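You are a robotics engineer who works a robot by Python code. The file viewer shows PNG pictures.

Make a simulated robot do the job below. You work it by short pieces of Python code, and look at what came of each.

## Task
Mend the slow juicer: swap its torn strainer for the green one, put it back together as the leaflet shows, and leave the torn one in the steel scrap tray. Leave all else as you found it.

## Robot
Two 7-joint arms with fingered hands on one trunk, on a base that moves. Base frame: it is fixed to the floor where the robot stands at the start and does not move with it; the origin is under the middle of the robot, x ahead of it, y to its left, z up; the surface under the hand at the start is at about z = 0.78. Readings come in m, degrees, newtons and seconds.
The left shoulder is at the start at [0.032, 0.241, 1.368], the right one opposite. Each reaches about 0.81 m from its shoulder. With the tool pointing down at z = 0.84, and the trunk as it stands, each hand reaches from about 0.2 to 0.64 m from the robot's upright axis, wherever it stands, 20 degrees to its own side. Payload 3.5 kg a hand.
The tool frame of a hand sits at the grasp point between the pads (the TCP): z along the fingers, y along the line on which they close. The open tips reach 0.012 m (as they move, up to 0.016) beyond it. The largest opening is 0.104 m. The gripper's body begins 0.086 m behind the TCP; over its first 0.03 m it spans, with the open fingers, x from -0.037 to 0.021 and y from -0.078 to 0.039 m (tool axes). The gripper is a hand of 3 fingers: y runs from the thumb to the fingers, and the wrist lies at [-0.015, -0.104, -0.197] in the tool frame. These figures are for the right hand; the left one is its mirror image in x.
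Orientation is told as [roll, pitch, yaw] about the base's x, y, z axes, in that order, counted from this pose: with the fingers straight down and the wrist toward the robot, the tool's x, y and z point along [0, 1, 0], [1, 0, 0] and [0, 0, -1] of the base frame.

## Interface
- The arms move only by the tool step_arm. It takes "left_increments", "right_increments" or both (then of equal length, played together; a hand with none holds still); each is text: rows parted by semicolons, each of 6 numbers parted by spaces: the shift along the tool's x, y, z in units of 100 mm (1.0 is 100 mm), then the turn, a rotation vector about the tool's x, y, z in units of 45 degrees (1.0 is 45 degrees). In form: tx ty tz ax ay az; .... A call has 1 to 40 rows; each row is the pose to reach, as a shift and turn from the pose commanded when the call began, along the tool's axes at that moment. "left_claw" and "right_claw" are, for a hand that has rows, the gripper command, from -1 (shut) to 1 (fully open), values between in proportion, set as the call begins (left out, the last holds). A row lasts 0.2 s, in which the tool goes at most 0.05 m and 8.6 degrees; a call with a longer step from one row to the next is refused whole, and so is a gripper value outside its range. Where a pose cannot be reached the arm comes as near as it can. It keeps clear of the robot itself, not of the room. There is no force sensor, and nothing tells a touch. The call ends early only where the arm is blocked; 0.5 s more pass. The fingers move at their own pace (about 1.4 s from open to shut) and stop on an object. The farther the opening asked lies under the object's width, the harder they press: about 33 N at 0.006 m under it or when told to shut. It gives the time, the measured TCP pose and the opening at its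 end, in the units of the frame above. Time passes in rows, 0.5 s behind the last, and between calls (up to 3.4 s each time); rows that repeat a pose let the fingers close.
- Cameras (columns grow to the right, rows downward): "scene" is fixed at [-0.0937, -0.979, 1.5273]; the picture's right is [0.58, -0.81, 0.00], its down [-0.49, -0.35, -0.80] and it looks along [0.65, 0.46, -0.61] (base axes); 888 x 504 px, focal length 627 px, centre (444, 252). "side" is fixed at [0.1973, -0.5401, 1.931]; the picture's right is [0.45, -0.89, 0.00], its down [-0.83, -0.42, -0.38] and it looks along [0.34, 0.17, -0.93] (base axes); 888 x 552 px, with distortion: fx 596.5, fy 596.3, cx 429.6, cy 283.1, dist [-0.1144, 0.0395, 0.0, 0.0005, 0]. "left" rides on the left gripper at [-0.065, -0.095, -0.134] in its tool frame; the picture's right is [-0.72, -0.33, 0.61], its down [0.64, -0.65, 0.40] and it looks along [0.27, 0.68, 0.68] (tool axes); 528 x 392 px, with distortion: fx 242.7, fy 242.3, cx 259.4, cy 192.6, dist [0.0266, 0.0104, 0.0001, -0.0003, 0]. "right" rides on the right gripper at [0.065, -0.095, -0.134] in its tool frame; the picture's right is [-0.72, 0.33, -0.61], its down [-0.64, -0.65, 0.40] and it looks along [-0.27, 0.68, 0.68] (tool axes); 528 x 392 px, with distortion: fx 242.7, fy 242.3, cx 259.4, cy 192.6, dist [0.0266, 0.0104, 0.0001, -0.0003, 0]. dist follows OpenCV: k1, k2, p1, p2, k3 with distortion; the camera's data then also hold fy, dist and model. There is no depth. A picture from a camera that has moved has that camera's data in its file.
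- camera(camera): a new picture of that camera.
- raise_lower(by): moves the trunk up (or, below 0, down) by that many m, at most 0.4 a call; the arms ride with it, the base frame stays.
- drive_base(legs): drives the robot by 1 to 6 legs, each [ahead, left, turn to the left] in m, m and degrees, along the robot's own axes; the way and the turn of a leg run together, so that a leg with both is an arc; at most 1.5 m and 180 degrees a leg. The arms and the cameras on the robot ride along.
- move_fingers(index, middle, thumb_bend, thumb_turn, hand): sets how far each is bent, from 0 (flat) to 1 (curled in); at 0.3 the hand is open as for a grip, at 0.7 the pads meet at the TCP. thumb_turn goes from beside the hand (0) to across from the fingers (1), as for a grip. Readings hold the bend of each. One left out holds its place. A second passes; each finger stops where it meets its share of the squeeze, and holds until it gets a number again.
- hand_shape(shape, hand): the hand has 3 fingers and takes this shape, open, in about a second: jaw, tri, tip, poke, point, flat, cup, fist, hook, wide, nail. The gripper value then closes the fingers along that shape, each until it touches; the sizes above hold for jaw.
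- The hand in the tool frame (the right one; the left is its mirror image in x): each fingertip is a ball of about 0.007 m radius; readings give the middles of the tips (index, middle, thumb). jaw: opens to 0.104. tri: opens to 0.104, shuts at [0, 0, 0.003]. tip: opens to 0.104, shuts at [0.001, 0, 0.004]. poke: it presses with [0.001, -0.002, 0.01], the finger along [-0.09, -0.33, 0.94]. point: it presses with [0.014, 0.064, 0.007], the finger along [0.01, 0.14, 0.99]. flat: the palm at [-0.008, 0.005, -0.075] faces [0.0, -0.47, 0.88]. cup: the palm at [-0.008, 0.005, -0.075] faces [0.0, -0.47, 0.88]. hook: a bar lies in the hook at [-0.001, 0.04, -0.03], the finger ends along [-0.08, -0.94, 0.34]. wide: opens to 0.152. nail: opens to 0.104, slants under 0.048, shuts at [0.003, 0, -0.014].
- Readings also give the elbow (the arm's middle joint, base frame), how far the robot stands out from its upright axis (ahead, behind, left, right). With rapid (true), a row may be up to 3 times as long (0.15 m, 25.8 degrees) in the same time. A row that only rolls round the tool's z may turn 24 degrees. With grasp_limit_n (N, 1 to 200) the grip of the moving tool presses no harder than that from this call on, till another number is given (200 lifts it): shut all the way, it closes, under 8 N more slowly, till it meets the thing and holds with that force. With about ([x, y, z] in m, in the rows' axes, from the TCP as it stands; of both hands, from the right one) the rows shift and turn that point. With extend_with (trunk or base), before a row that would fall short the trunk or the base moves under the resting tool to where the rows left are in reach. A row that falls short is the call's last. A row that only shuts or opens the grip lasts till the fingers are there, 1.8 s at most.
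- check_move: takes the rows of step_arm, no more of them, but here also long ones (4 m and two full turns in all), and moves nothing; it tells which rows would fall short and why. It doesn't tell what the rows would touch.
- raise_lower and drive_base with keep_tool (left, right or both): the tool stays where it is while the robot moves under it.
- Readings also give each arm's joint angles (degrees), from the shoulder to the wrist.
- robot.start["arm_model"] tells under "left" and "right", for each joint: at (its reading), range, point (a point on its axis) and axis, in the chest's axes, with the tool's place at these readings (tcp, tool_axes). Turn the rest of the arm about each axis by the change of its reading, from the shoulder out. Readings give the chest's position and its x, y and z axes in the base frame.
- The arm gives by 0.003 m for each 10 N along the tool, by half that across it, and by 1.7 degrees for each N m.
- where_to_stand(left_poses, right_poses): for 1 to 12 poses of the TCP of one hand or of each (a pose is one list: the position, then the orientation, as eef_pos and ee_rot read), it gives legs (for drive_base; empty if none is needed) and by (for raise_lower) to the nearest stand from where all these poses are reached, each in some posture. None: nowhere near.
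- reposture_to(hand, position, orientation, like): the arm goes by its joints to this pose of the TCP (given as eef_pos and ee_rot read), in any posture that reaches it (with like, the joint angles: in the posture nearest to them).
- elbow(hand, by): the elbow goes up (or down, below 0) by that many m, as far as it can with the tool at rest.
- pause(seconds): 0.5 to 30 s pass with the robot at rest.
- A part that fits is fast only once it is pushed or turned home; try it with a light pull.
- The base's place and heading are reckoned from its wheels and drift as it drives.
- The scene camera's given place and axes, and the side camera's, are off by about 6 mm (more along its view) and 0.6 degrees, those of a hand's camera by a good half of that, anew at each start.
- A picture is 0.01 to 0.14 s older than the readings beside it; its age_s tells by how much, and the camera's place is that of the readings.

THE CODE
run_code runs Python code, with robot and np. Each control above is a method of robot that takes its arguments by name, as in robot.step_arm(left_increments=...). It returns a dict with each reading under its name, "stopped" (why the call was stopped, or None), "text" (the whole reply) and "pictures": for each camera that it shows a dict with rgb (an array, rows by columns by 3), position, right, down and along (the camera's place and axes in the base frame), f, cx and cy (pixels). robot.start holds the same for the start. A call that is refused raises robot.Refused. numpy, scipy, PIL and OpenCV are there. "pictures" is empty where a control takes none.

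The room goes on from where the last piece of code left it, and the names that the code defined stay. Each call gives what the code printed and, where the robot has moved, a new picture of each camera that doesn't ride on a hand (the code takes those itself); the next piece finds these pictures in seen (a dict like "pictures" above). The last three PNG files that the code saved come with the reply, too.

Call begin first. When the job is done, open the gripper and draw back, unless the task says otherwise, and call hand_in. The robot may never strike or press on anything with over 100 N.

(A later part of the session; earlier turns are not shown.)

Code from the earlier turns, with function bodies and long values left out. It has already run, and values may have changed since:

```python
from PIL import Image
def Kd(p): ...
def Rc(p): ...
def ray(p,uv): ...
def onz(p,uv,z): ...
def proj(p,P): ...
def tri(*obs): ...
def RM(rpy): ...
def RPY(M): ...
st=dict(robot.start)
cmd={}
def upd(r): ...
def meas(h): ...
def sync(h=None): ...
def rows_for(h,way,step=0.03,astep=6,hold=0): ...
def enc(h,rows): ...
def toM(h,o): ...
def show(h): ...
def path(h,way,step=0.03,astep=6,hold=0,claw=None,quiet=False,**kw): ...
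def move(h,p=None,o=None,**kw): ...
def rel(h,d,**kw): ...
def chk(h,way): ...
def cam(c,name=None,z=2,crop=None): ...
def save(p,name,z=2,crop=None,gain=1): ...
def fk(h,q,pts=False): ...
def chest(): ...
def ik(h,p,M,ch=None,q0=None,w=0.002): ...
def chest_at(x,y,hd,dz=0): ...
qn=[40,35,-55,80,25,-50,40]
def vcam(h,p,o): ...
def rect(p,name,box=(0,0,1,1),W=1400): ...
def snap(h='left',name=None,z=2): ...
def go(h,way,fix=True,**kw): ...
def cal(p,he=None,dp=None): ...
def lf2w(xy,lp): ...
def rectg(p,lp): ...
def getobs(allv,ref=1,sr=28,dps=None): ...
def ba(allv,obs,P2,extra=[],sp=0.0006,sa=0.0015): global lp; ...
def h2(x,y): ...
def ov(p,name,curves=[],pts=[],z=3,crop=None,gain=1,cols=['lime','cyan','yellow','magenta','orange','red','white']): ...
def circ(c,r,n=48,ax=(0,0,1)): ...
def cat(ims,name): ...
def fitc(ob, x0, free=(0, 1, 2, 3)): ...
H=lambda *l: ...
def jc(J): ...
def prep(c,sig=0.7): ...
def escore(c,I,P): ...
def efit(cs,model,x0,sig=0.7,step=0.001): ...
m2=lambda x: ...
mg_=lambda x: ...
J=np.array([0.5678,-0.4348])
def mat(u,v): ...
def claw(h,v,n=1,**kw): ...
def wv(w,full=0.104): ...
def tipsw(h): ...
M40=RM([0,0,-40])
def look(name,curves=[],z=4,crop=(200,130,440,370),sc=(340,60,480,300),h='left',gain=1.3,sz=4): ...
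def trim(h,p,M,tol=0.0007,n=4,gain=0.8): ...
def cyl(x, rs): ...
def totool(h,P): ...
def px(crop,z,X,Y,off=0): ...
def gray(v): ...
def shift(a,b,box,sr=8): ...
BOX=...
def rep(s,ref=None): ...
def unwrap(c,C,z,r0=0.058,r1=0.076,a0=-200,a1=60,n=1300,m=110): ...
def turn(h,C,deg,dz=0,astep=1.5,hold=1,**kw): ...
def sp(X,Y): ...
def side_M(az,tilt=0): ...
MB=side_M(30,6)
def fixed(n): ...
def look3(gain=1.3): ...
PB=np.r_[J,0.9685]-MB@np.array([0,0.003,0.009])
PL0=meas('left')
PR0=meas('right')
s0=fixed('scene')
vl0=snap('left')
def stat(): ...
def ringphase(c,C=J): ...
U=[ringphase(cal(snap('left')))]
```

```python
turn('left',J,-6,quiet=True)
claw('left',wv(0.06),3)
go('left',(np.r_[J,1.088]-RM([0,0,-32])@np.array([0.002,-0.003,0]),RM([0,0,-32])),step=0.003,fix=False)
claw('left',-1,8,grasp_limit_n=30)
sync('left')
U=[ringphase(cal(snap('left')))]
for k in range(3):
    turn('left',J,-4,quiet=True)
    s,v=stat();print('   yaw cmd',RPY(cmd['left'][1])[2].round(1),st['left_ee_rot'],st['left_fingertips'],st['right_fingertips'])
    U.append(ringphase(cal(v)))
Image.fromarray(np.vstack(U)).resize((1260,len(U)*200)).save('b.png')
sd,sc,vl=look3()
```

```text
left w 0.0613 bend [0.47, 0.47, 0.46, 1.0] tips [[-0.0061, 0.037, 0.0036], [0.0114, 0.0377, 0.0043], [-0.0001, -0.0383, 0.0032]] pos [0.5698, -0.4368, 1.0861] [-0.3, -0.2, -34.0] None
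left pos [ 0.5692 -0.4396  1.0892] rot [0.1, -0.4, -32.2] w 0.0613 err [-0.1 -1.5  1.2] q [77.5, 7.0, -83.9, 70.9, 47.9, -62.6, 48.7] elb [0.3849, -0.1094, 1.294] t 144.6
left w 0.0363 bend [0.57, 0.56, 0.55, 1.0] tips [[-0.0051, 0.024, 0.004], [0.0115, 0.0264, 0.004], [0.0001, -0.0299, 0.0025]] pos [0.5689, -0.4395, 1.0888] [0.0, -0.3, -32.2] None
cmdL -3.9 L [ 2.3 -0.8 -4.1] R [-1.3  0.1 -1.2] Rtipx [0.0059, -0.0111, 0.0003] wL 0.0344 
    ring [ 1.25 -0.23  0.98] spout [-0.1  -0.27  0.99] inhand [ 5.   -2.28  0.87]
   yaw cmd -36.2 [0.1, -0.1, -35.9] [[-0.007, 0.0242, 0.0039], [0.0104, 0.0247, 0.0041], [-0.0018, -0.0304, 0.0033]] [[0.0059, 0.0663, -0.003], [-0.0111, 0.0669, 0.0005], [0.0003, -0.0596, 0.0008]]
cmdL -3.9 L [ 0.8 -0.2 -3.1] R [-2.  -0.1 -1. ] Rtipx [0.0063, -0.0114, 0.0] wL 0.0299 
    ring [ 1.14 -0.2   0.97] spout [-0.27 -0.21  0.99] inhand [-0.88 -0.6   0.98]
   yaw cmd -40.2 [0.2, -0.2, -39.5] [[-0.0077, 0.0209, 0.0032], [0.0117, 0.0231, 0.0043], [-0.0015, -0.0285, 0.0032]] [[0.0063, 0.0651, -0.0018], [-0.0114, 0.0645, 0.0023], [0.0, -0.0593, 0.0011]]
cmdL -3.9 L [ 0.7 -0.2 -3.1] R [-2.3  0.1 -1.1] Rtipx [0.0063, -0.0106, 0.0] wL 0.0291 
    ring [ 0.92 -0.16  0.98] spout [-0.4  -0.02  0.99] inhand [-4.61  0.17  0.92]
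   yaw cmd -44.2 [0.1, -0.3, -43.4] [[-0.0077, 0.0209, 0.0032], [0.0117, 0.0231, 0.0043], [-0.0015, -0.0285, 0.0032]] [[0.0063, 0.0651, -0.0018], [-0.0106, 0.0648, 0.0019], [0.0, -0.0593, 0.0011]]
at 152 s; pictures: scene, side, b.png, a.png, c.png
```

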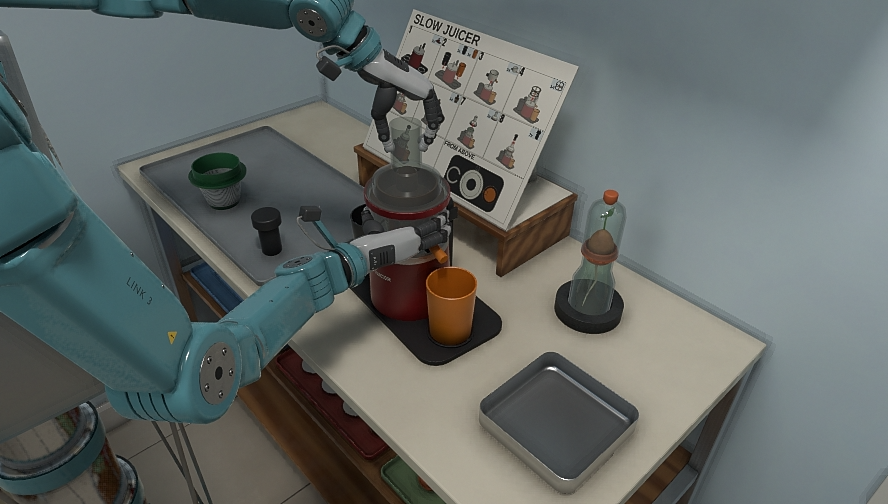

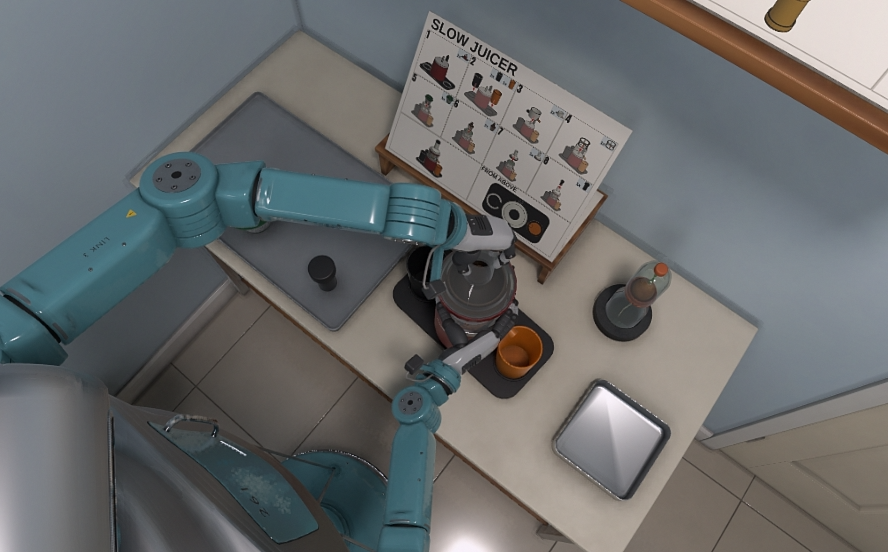

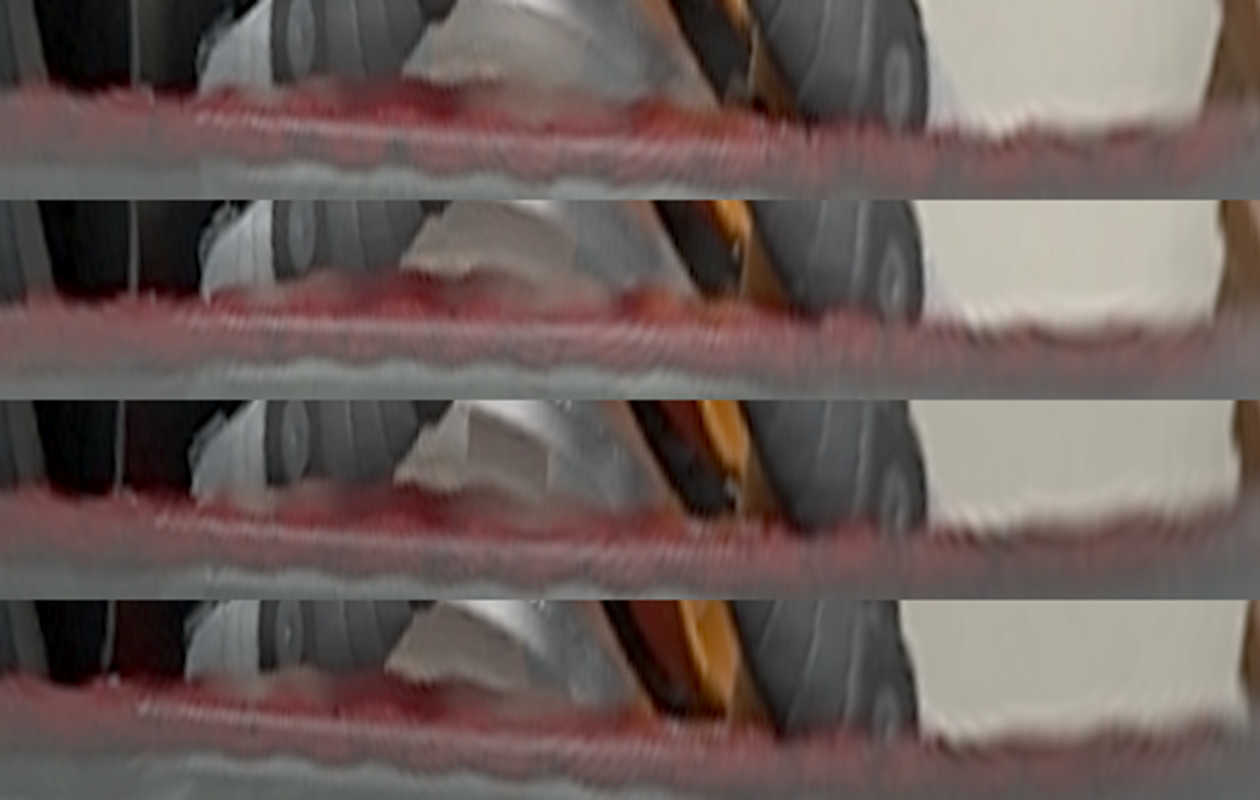

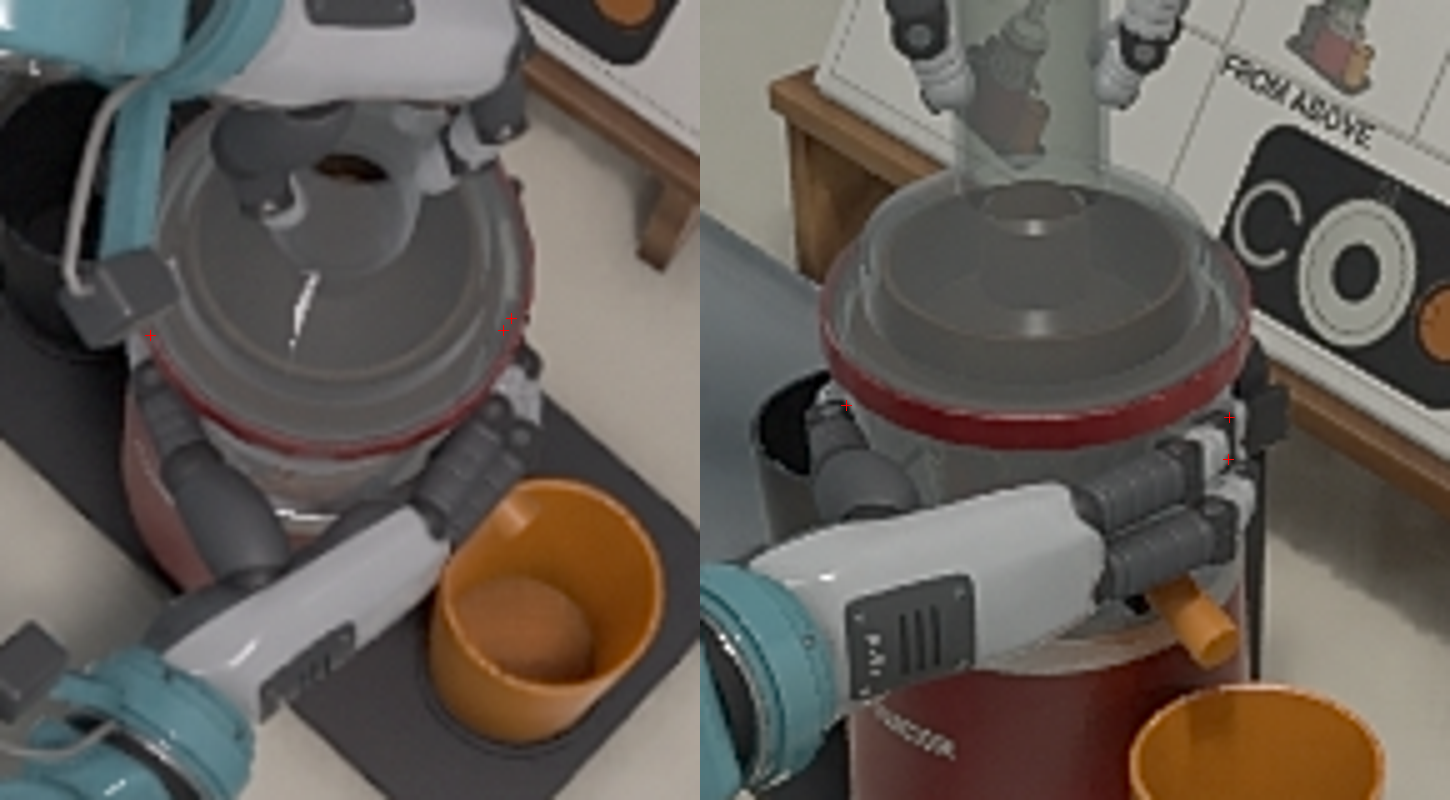

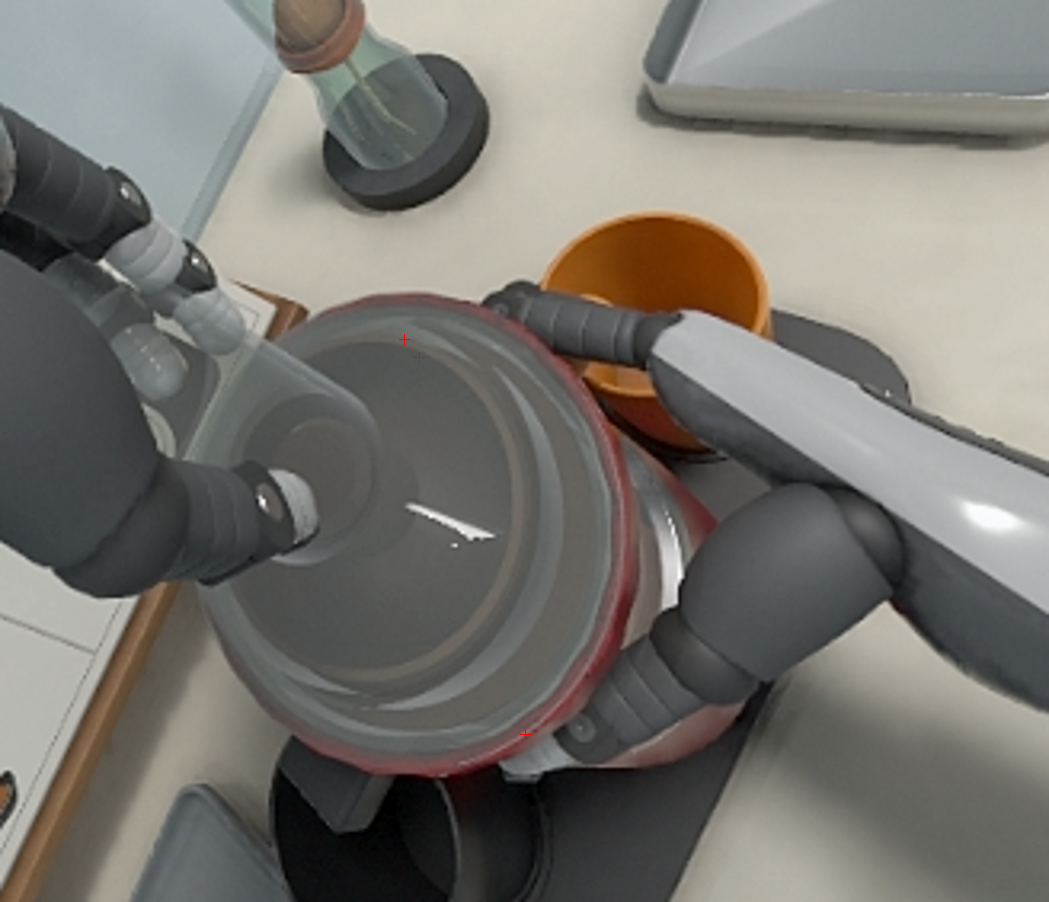

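```python
def both(dl,dr,n,hold=1,**kw):
    a={}
    rows={}
    for h,d in(('left',dl),('right',dr)):
        p,M=cmd[h];d=np.array(d,float)
        rows[h]=[(p+d*min(i,n)/n,M) for i in range(1,n+1+hold)]
        a[h+'_increments']=enc(h,rows[h])
    r=upd(robot.step_arm(**a,**kw))
    for h in rows: cmd[h]=rows[h][-1]
    if r['stopped']: print('STOPPED',r['stopped'],r['text'][:400])
    return r
turn('left',J,4,quiet=True)
claw('left',wv(0.06),3)
claw('right',0.85,3)
go('right',(PB,MB),step=0.003,fix=False)
go('left',(np.r_[J,1.086]-M40@np.array([0.002,-0.002,0]),M40),step=0.003,fix=False)
sync();PL0=meas('left');PR0=meas('right')
claw('right',-1,8,grasp_limit_n=33)
claw('left',-1,8,grasp_limit_n=33)
s0=fixed('scene');vl0=snap('left');stat()
both([0,0,0.013],[0,0,-0.006],4,hold=0)
s,v=stat();print(st['left_ee_rot'],st['right_ee_rot'],st['right_joint angles'],st['chest position'])
sd,sc,vl=look3()
```

```text
left w 0.0595 bend [0.47, 0.47, 0.49, 1.0] tips [[-0.0064, 0.0384, 0.0038], [0.0103, 0.0366, 0.0032], [-0.0003, -0.0377, 0.0021]] pos [0.5696, -0.4395, 1.089] [0.3, -0.2, -40.3] None
right w 0.1405 bend [0.19, 0.19, 0.0, 1.0] tips [[0.0061, 0.077, -0.0095], [-0.0108, 0.0776, -0.0077], [-0.0004, -0.0785, -0.0096]] pos [0.5595, -0.435, 0.9663] [83.7, 0.0, -59.8] None
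right pos [ 0.5561 -0.4391  0.9698] rot [84.4, -0.1, -59.7] w 0.1405 err [-2.4 -2.4  0.4] q [14.7, 1.7, -37.3, 64.5, 81.0, 31.5, 20.5] elb [0.0938, -0.5453, 1.0763] t 158.3
left pos [ 0.5653 -0.4369  1.0859] rot [-0.3, -0.1, -39.9] w 0.0595 err [-2.7  0.7 -0.1] q [77.8, 8.7, -84.4, 70.9, 53.3, -58.1, 39.6] elb [0.3879, -0.1021, 1.2982] t 159.0
right w 0.1167 bend [0.26, 0.26, 0.38, 0.98] tips [[0.006, 0.0671, -0.002], [-0.0117, 0.0661, -0.0005], [-0.0004, -0.0623, 0.0007]] pos [0.5556, -0.4372, 0.9693] [84.4, 0.0, -60.0] None
left w 0.037 bend [0.56, 0.55, 0.55, 1.0] tips [[-0.0074, 0.0258, 0.0035], [0.012, 0.0272, 0.0039], [-0.0001, -0.0282, 0.0021]] pos [0.5649, -0.4378, 1.0854] [-0.2, -0.1, -39.9] None
cmdL 0.0 L [-0.4 -0.9 -0.5] R [-0.5  1.4 -0.6] Rtipx [0.006, -0.0108, -0.0004] wL 0.037 
    ring [-0.01  0.01  1.  ] spout [-0.15  0.02  1.  ] inhand [ 0.01 -0.02  1.  ]
cmdL 13.0 L [0.5 0.3 4.1] R [ 0.2  0.1 -2. ] Rtipx [0.0075, -0.0085, 0.0026] wL 0.0295 
    ring [-0.69 -1.87  0.99] spout [-0.08 -1.34  0.98] inhand [ 0.89 -1.26  0.99]
[0.0, 0.2, -39.7] [84.6, -0.9, -60.0] [15.1, 1.8, -38.0, 63.4, 79.6, 32.6, 21.9] [0.0298, -0.296, 1.3686]
at 167 s; pictures: scene, side, a.png, c.png
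```

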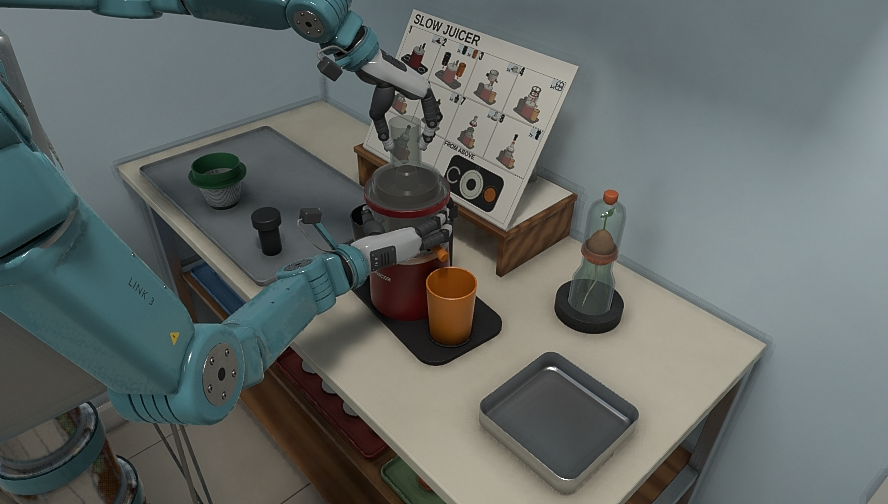

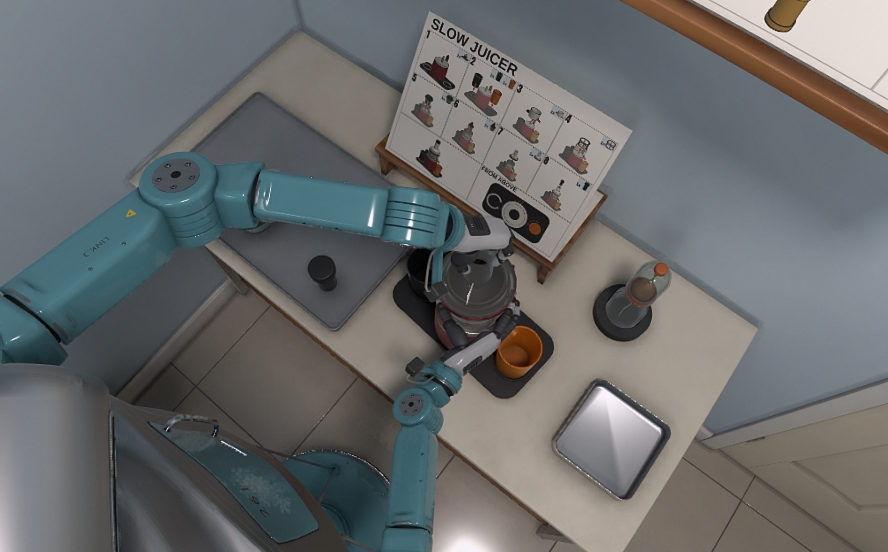

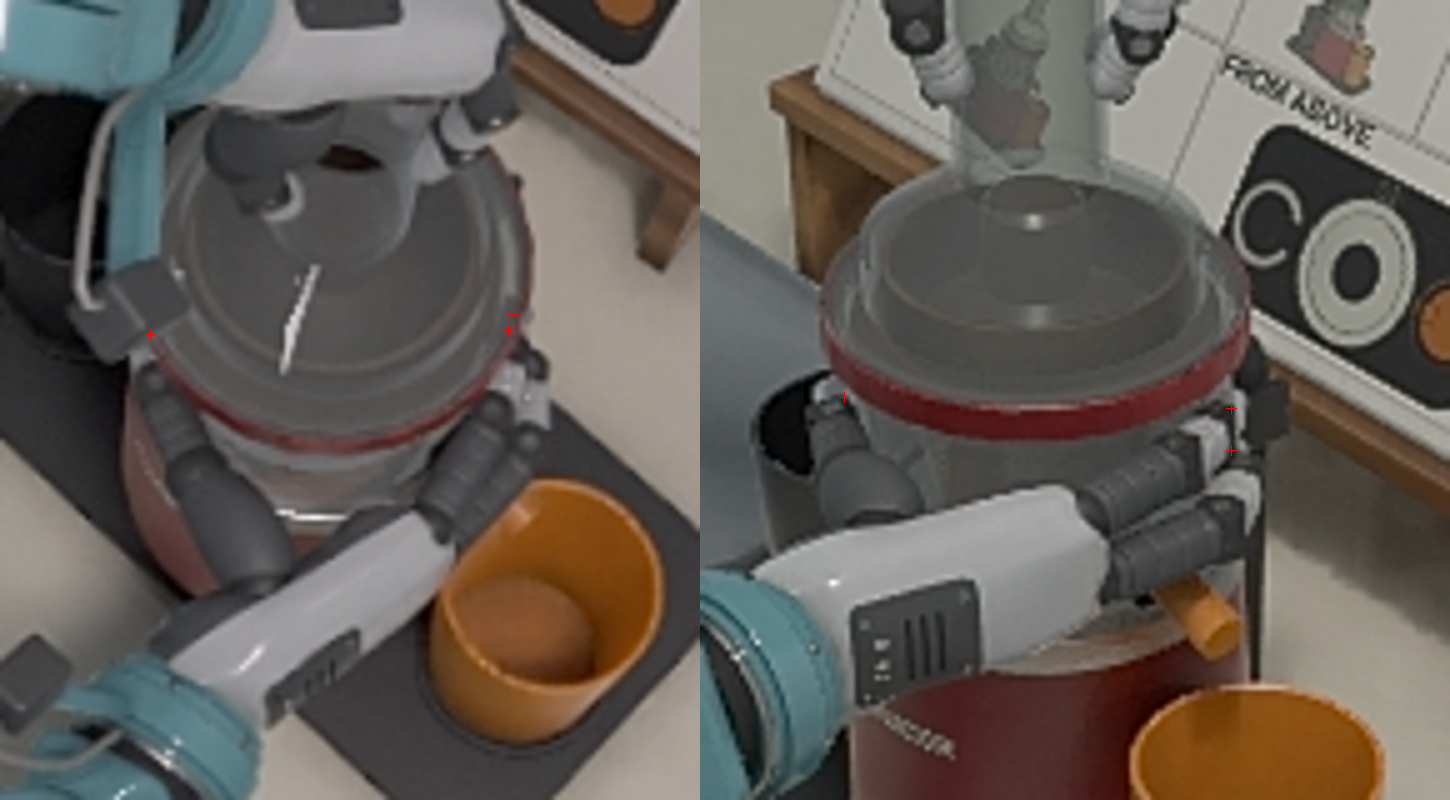

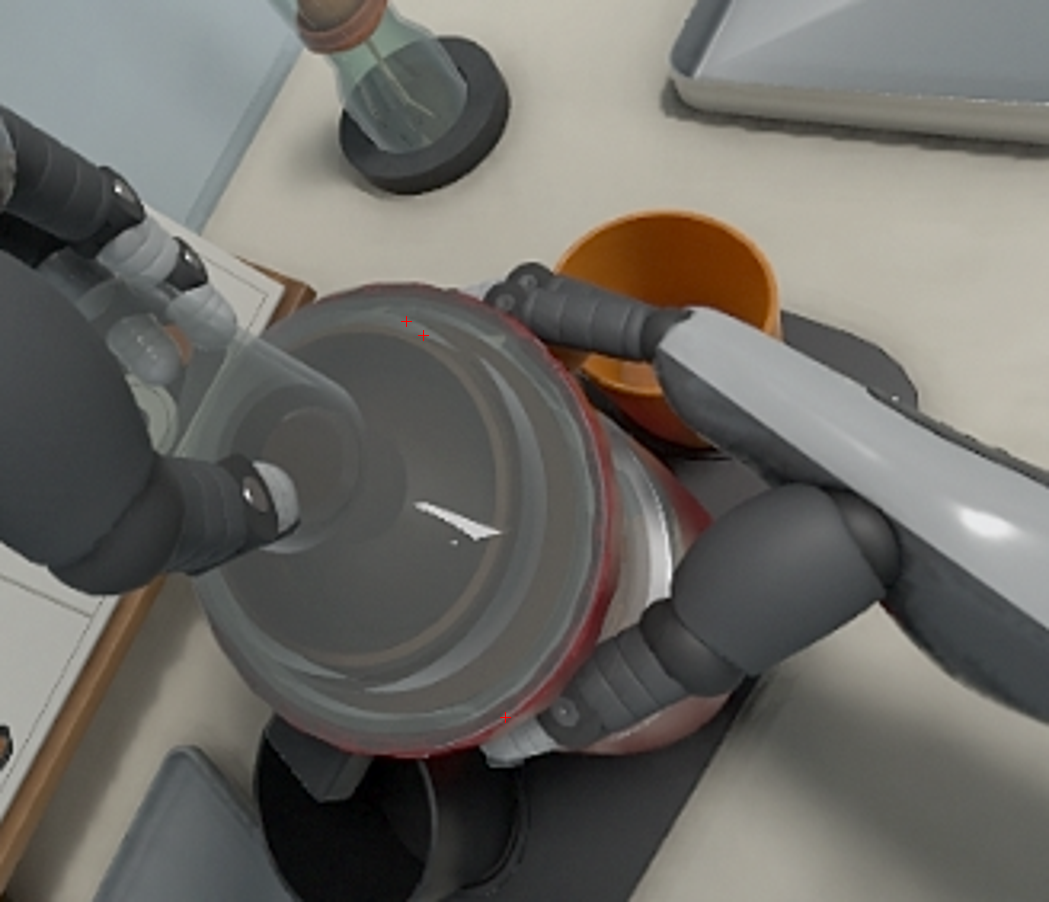

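```python
both([0,0,0.0035],[0,0,-0.003],2,hold=1)
s,v=stat();print(st['left_ee_rot'],st['right_ee_rot'],st['left_fingertips'])
sd,sc,vl=look3()
```

```text
cmdL 16.5 L [-1.6  1.9  4.5] R [ 0.6 -0.8 -3.4] Rtipx [0.0087, -0.0085, 0.0026] wL 0.029 
    ring [-0.61 -1.87  0.98] spout [-0.01 -1.52  0.97] inhand [ 0.74 -1.72  0.99]
[0.0, 0.3, -39.7] [84.6, -1.1, -60.0] [[-0.0068, 0.0243, 0.0037], [0.0118, 0.0273, 0.0048], [0.0002, -0.0242, 0.0028]]
at 167 s; pictures: scene, side, a.png, c.png
```

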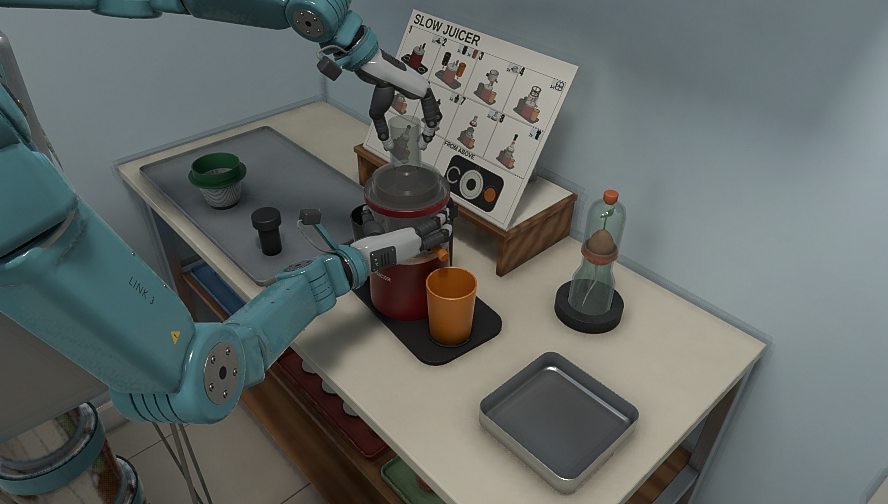

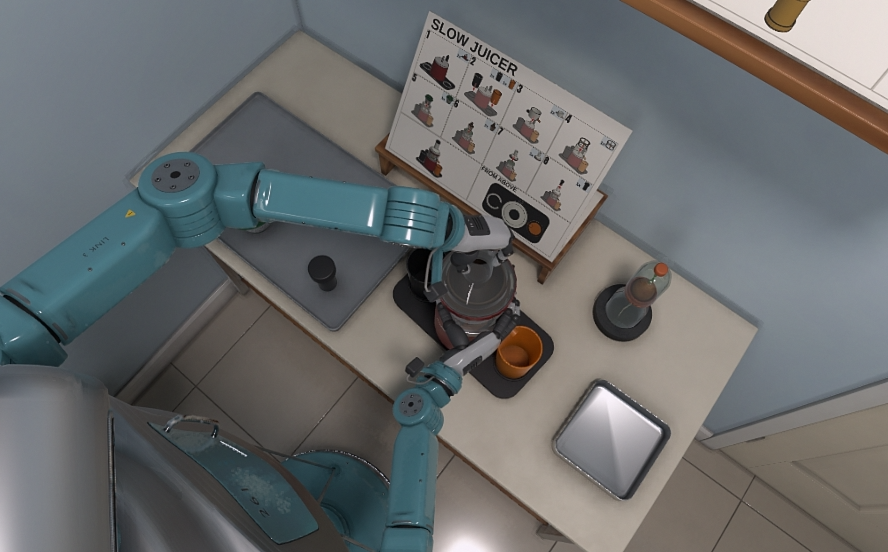

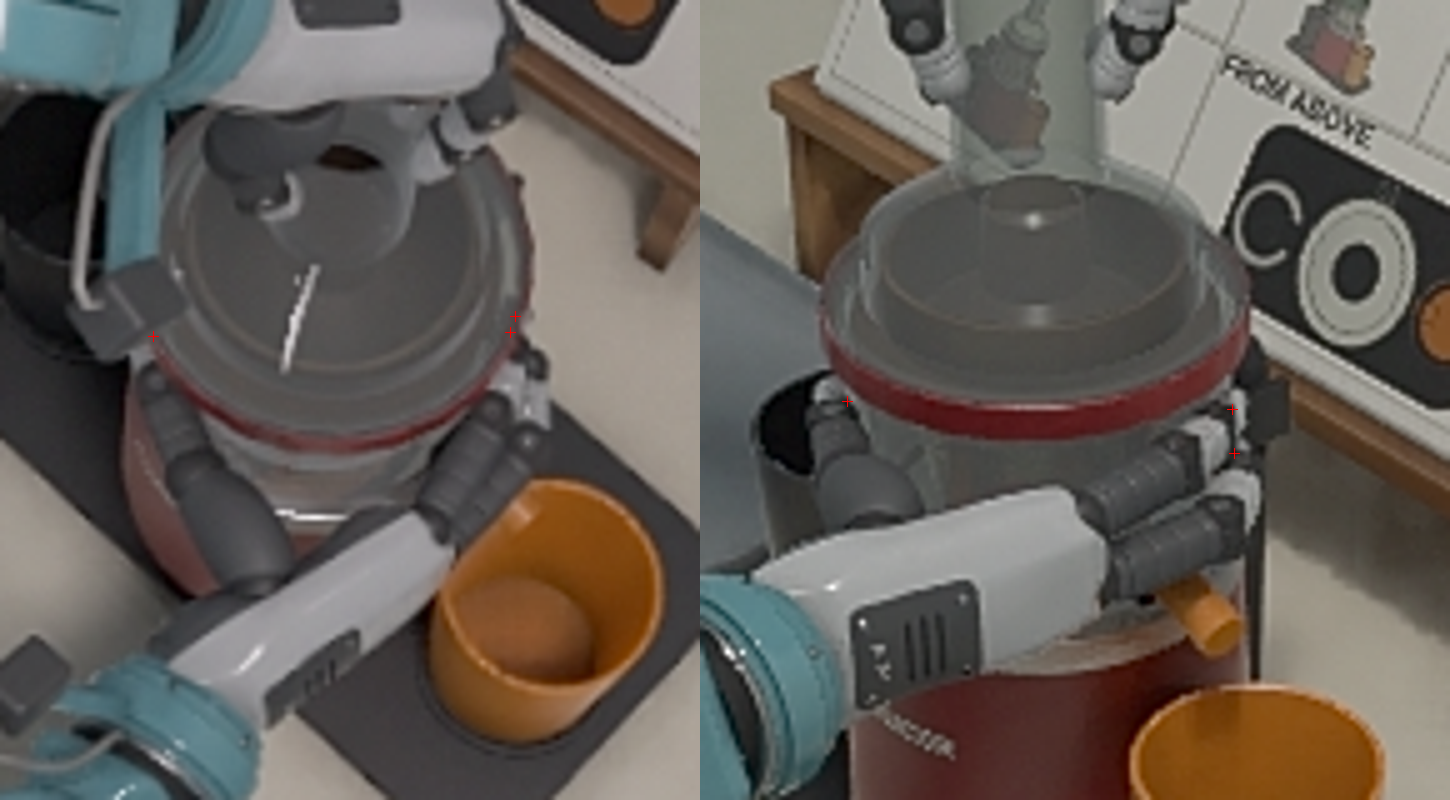

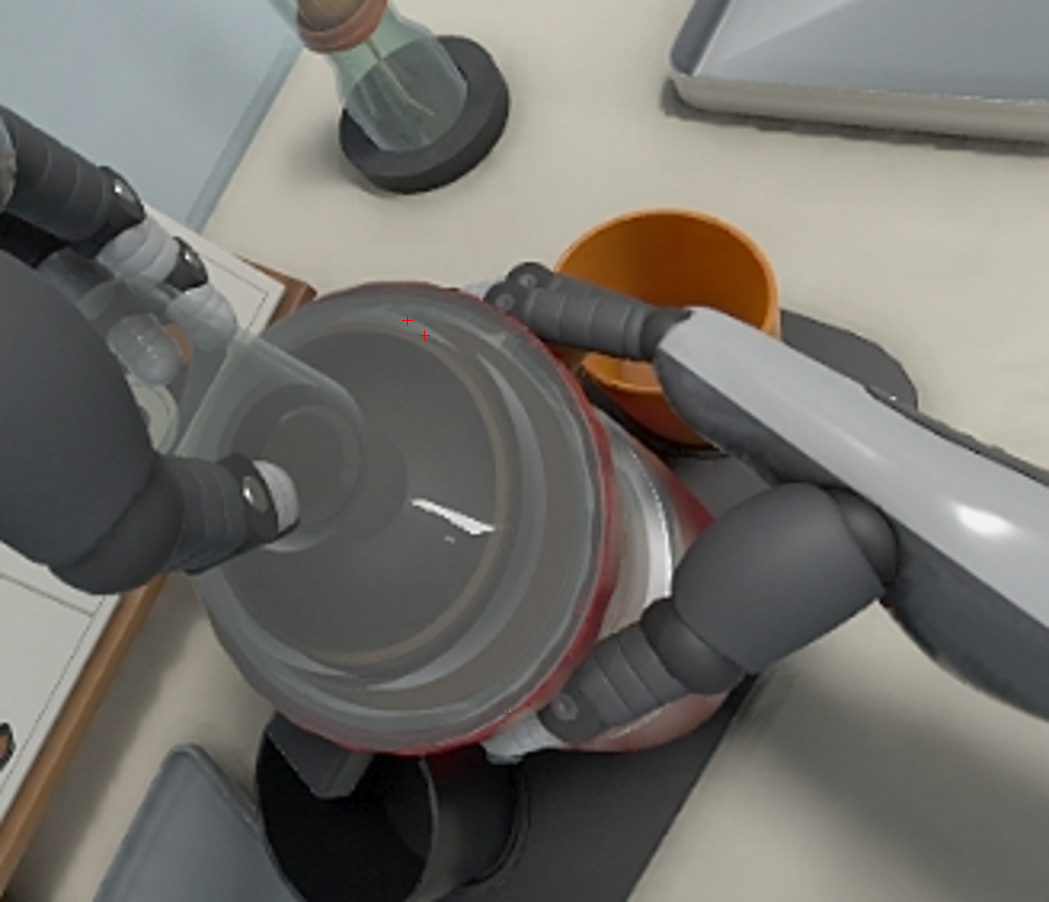

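```python
both([0,0,-0.0155],[0,0,0.008],6,hold=1)
s,v=stat()
claw('left',wv(0.072),3)
claw('right',1,4)
go('right',(PB-MB[:,2]*0.13,MB),step=0.012,fix=False)
go('left',(np.r_[meas('left')[0][:2],1.17],M40),step=0.015,fix=False)
go('right',[((0.38,-0.58,1.02),MB),((0.30,-0.75,1.0),RM([0,0,0])),((0.24,-0.88,0.97),RM([0,0,-30]))],fix=False)
s=fixed('scene');rep(s)
for p,o in [((0.75,-0.36,1.05),[0,-10,-75]),((0.72,-0.34,1.02),[0,-20,-60]),((0.70,-0.40,1.08),[0,0,-60])]:
    v=vcam('left',p,o);print(v['position'],proj(v,[[*J,1.0],[J[0]+0.075,J[1]-0.022,0.97]]).round(),ik('left',p,RM(o),None,qn))
```

```text
cmdL 1.0 L [ 1.6 -1.8  2. ] R [ 0.  -0.7 -1.5] Rtipx [0.008, -0.0107, 0.0017] wL 0.0291 
    ring [ 1.22 -1.27  0.97] spout [-0.11 -0.85  0.99] inhand [0.69 0.11 0.99]
left w 0.0715 bend [0.43, 0.42, 0.43, 0.99] tips [[-0.0056, 0.0428, 0.0043], [0.0106, 0.0437, 0.0034], [0.0, -0.0433, 0.0031]] pos [0.5677, -0.4376, 1.0858] [-0.1, 0.0, -39.8] None
right w 0.1518 bend [0.14, 0.16, 0.0, 1.0] tips [[0.0058, 0.0827, -0.0156], [-0.0107, 0.0826, -0.013], [-0.0002, -0.084, -0.0143]] pos [0.5581, -0.4382, 0.9683] [84.1, 0.0, -60.0] None
right pos [ 0.4457 -0.5014  0.9821] rot [84.1, 0.0, -60.0] w 0.1518 err [-0.9 -0.1 -0.9] q [-7.0, 15.5, -30.3, 93.5, 85.8, 27.9, 13.4] elb [-0.0327, -0.5984, 1.073] t 175.3
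left pos [ 0.5665 -0.4364  1.1713] rot [-0.1, 0.1, -39.8] w 0.0715 err [-1.6  1.   1.3] q [85.7, 9.3, -80.1, 73.7, 59.9, -66.4, 37.7] elb [0.3939, -0.1012, 1.3371] t 176.9
right pos [ 0.24   -0.8794  0.9706] rot [0.1, 0.0, -29.9] w 0.1518 err [0.  0.6 0.6] q [-30.1, 47.4, 26.8, 107.2, 41.9, -53.7, 18.4] elb [-0.1181, -0.7466, 1.1903] t 183.0
{'ringL': (0.24, -0.27, 0.96), 'ringR': (0.06, -0.01, 0.99), 'ringF': (0.19, -0.85, 0.97), 'spout': (-0.14, -0.62, 0.99), 'fork': (0.04, -0.18, 0.99), 'body': (-0.04, -0.02, 1.0), 'wiper': (0.1, -0.91, 0.98)}
[ 0.6582 -0.2627  1.1657] [[521.  70.]
 [402. 144.]] (array([ 74.2786,  -0.6642, -46.3262,  11.3467,  88.6743, -46.3723,
       -73.4989]), np.float64(0.0631802414014874), np.float64(9.346746808073403))
[ 0.597  -0.2539  1.1135] [[531.  58.]
 [401. 139.]] (array([ 68.1356,   1.1441, -40.5476,  11.4301,  95.6569, -39.6403,
       -75.8743]), np.float64(0.016236339517862162), np.float64(9.430123046460327))
[ 0.5971 -0.3487  1.2144] [[499. 198.]
 [383. 206.]] (array([ 78.9553,  -7.9762, -51.9907,  11.426 ,  71.4429, -48.8777,
       -40.7456]), np.float64(0.028183040377721482), np.float64(9.426043415230827))
at 183 s; pictures: scene, side
```

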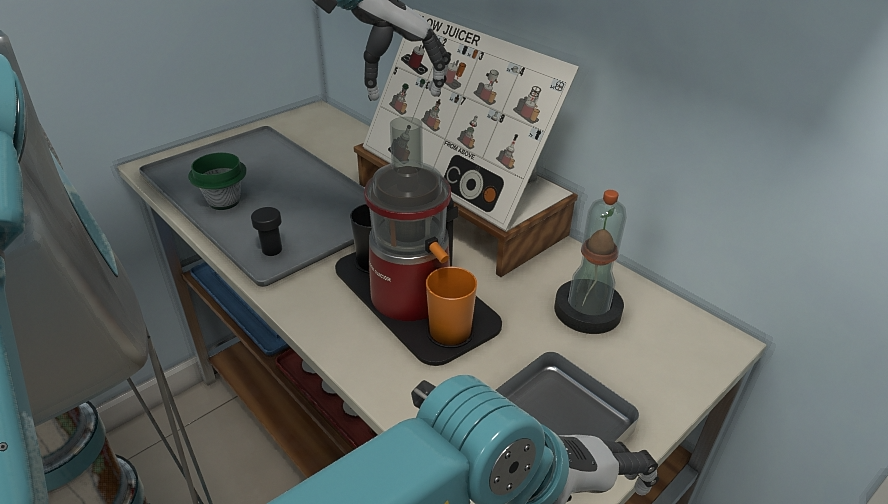

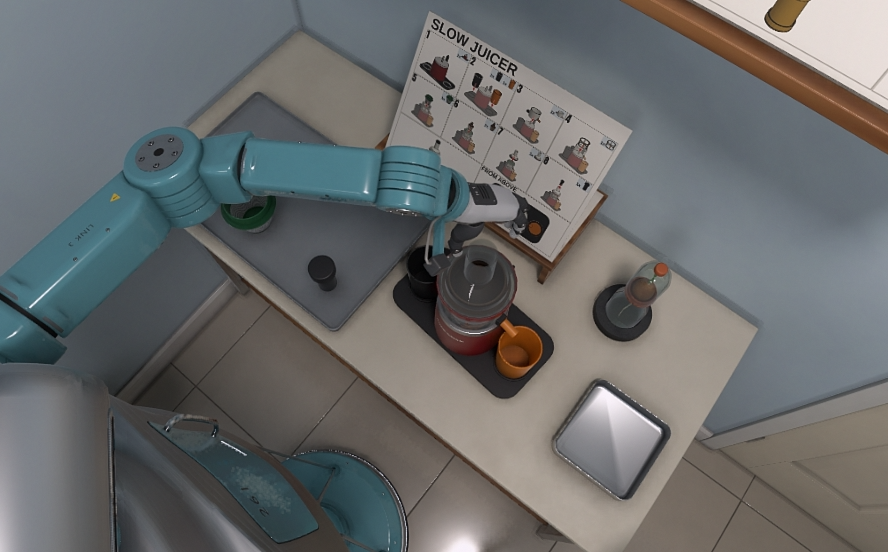

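```python
M55=RM([0,0,-55])
print(ik('left',np.r_[J,1.086],M55))
go('left',(np.r_[J,1.15]-M55@np.array([0.002,-0.002,0]),M55))
pg=np.r_[J,1.086]-M55@np.array([0.002,-0.002,0])
go('left',(pg,M55),step=0.012,fix=False);trim('left',pg,M55,tol=0.001,n=2)
claw('left',-1,8,grasp_limit_n=200)
sync('left');sA=fixed('scene')
U=[ringphase(cal(snap('left')))]
for k in range(3):
    turn('left',J,8,astep=4,hold=0,quiet=True)
    s=fixed('scene');rep(s,sA);print('   yaw cmd',RPY(cmd['left'][1])[2].round(1),st['left_ee_rot'],st['left_eef_pos'],st['left_fingertips'])
    v=cal(snap('left'));U.append(ringphase(v))
    if abs(shift(sA,s,BOX['body'])[0])>0.6: print('base moves');break
Image.fromarray(np.vstack(U)).resize((1260,len(U)*200)).save('b.png')
c,s=look('a.png',[],sc=(340,110,480,300),sz=5)
```

```text
(array([ 73.8462,   9.0716, -76.0534,  66.7983,  61.3912, -56.3764,
        13.119 ]), np.float64(4.606540936136799e-06), np.float64(32.07156197900915))
left pos [ 0.5674 -0.4371  1.1497] rot [-0.1, -0.1, -54.7] w 0.0715 err [ 0.1  0.5 -0.3] q [82.5, 10.3, -78.3, 70.0, 68.1, -60.1, 16.4] elb [0.3919, -0.0946, 1.3252] t 185.3
left pos [ 0.5657 -0.4365  1.0841] rot [0.2, 0.1, -55.0] w 0.0715 err [-1.6  1.1 -1.9] q [76.9, 9.6, -81.9, 67.0, 64.8, -53.2, 15.5] elb [0.3863, -0.1003, 1.2967] t 187.0
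  trim [ 0.2 -0.1  1.3] [0.1, 0.0, -55.1]
  trim [ 0.2 -0.1  1.4] [0.2, 0.0, -55.1]
left w 0.0343 bend [0.56, 0.55, 0.55, 1.0] tips [[-0.0066, 0.0253, 0.0034], [0.0113, 0.0259, 0.0036], [0.0001, -0.0278, 0.0028]] pos [0.5673, -0.4379, 1.0874] [0.2, 0.1, -55.0] None
{'ringL': (0.17, -0.03, 0.99), 'ringR': (0.1, -0.0, 1.0), 'ringF': (0.38, -0.12, 0.97), 'spout': (0.17, -0.49, 0.98), 'fork': (0.01, -0.14, 1.0), 'body': (-0.03, -0.0, 1.0), 'wiper': (0.35, -0.03, 0.97)}
   yaw cmd -47.0 [-0.2, 0.2, -47.3] [0.5669, -0.4386, 1.0867] [[-0.0069, 0.0242, 0.0039], [0.0111, 0.0267, 0.0038], [0.0037, -0.0291, 0.0024]]
{'ringL': (0.7, -0.03, 0.98), 'ringR': (0.31, 0.04, 0.98), 'ringF': (1.0, -0.26, 0.94), 'spout': (0.57, -0.73, 0.93), 'fork': (0.06, -0.14, 1.0), 'body': (-0.03, -0.0, 1.0), 'wiper': (0.93, 0.16, 0.97)}
   yaw cmd -39.0 [-0.1, -0.3, -39.8] [0.5684, -0.4404, 1.0865] [[-0.0071, 0.025, 0.004], [0.0108, 0.0257, 0.0035], [0.0012, -0.029, 0.0032]]
{'ringL': (0.64, 0.12, 0.97), 'ringR': (0.34, 0.07, 0.98), 'ringF': (1.0, 0.01, 0.98), 'spout': (0.59, -0.46, 0.93), 'fork': (0.09, -0.15, 1.0), 'body': (-0.03, 0.0, 1.0), 'wiper': (1.33, 0.52, 0.96)}
   yaw cmd -31.0 [-0.1, 0.0, -30.8] [0.5706, -0.4377, 1.0875] [[-0.006, 0.0249, 0.0045], [0.0121, 0.0248, 0.0043], [-0.0066, -0.0289, 0.0029]]
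at 193 s; pictures: scene, side, b.png, a.png
```

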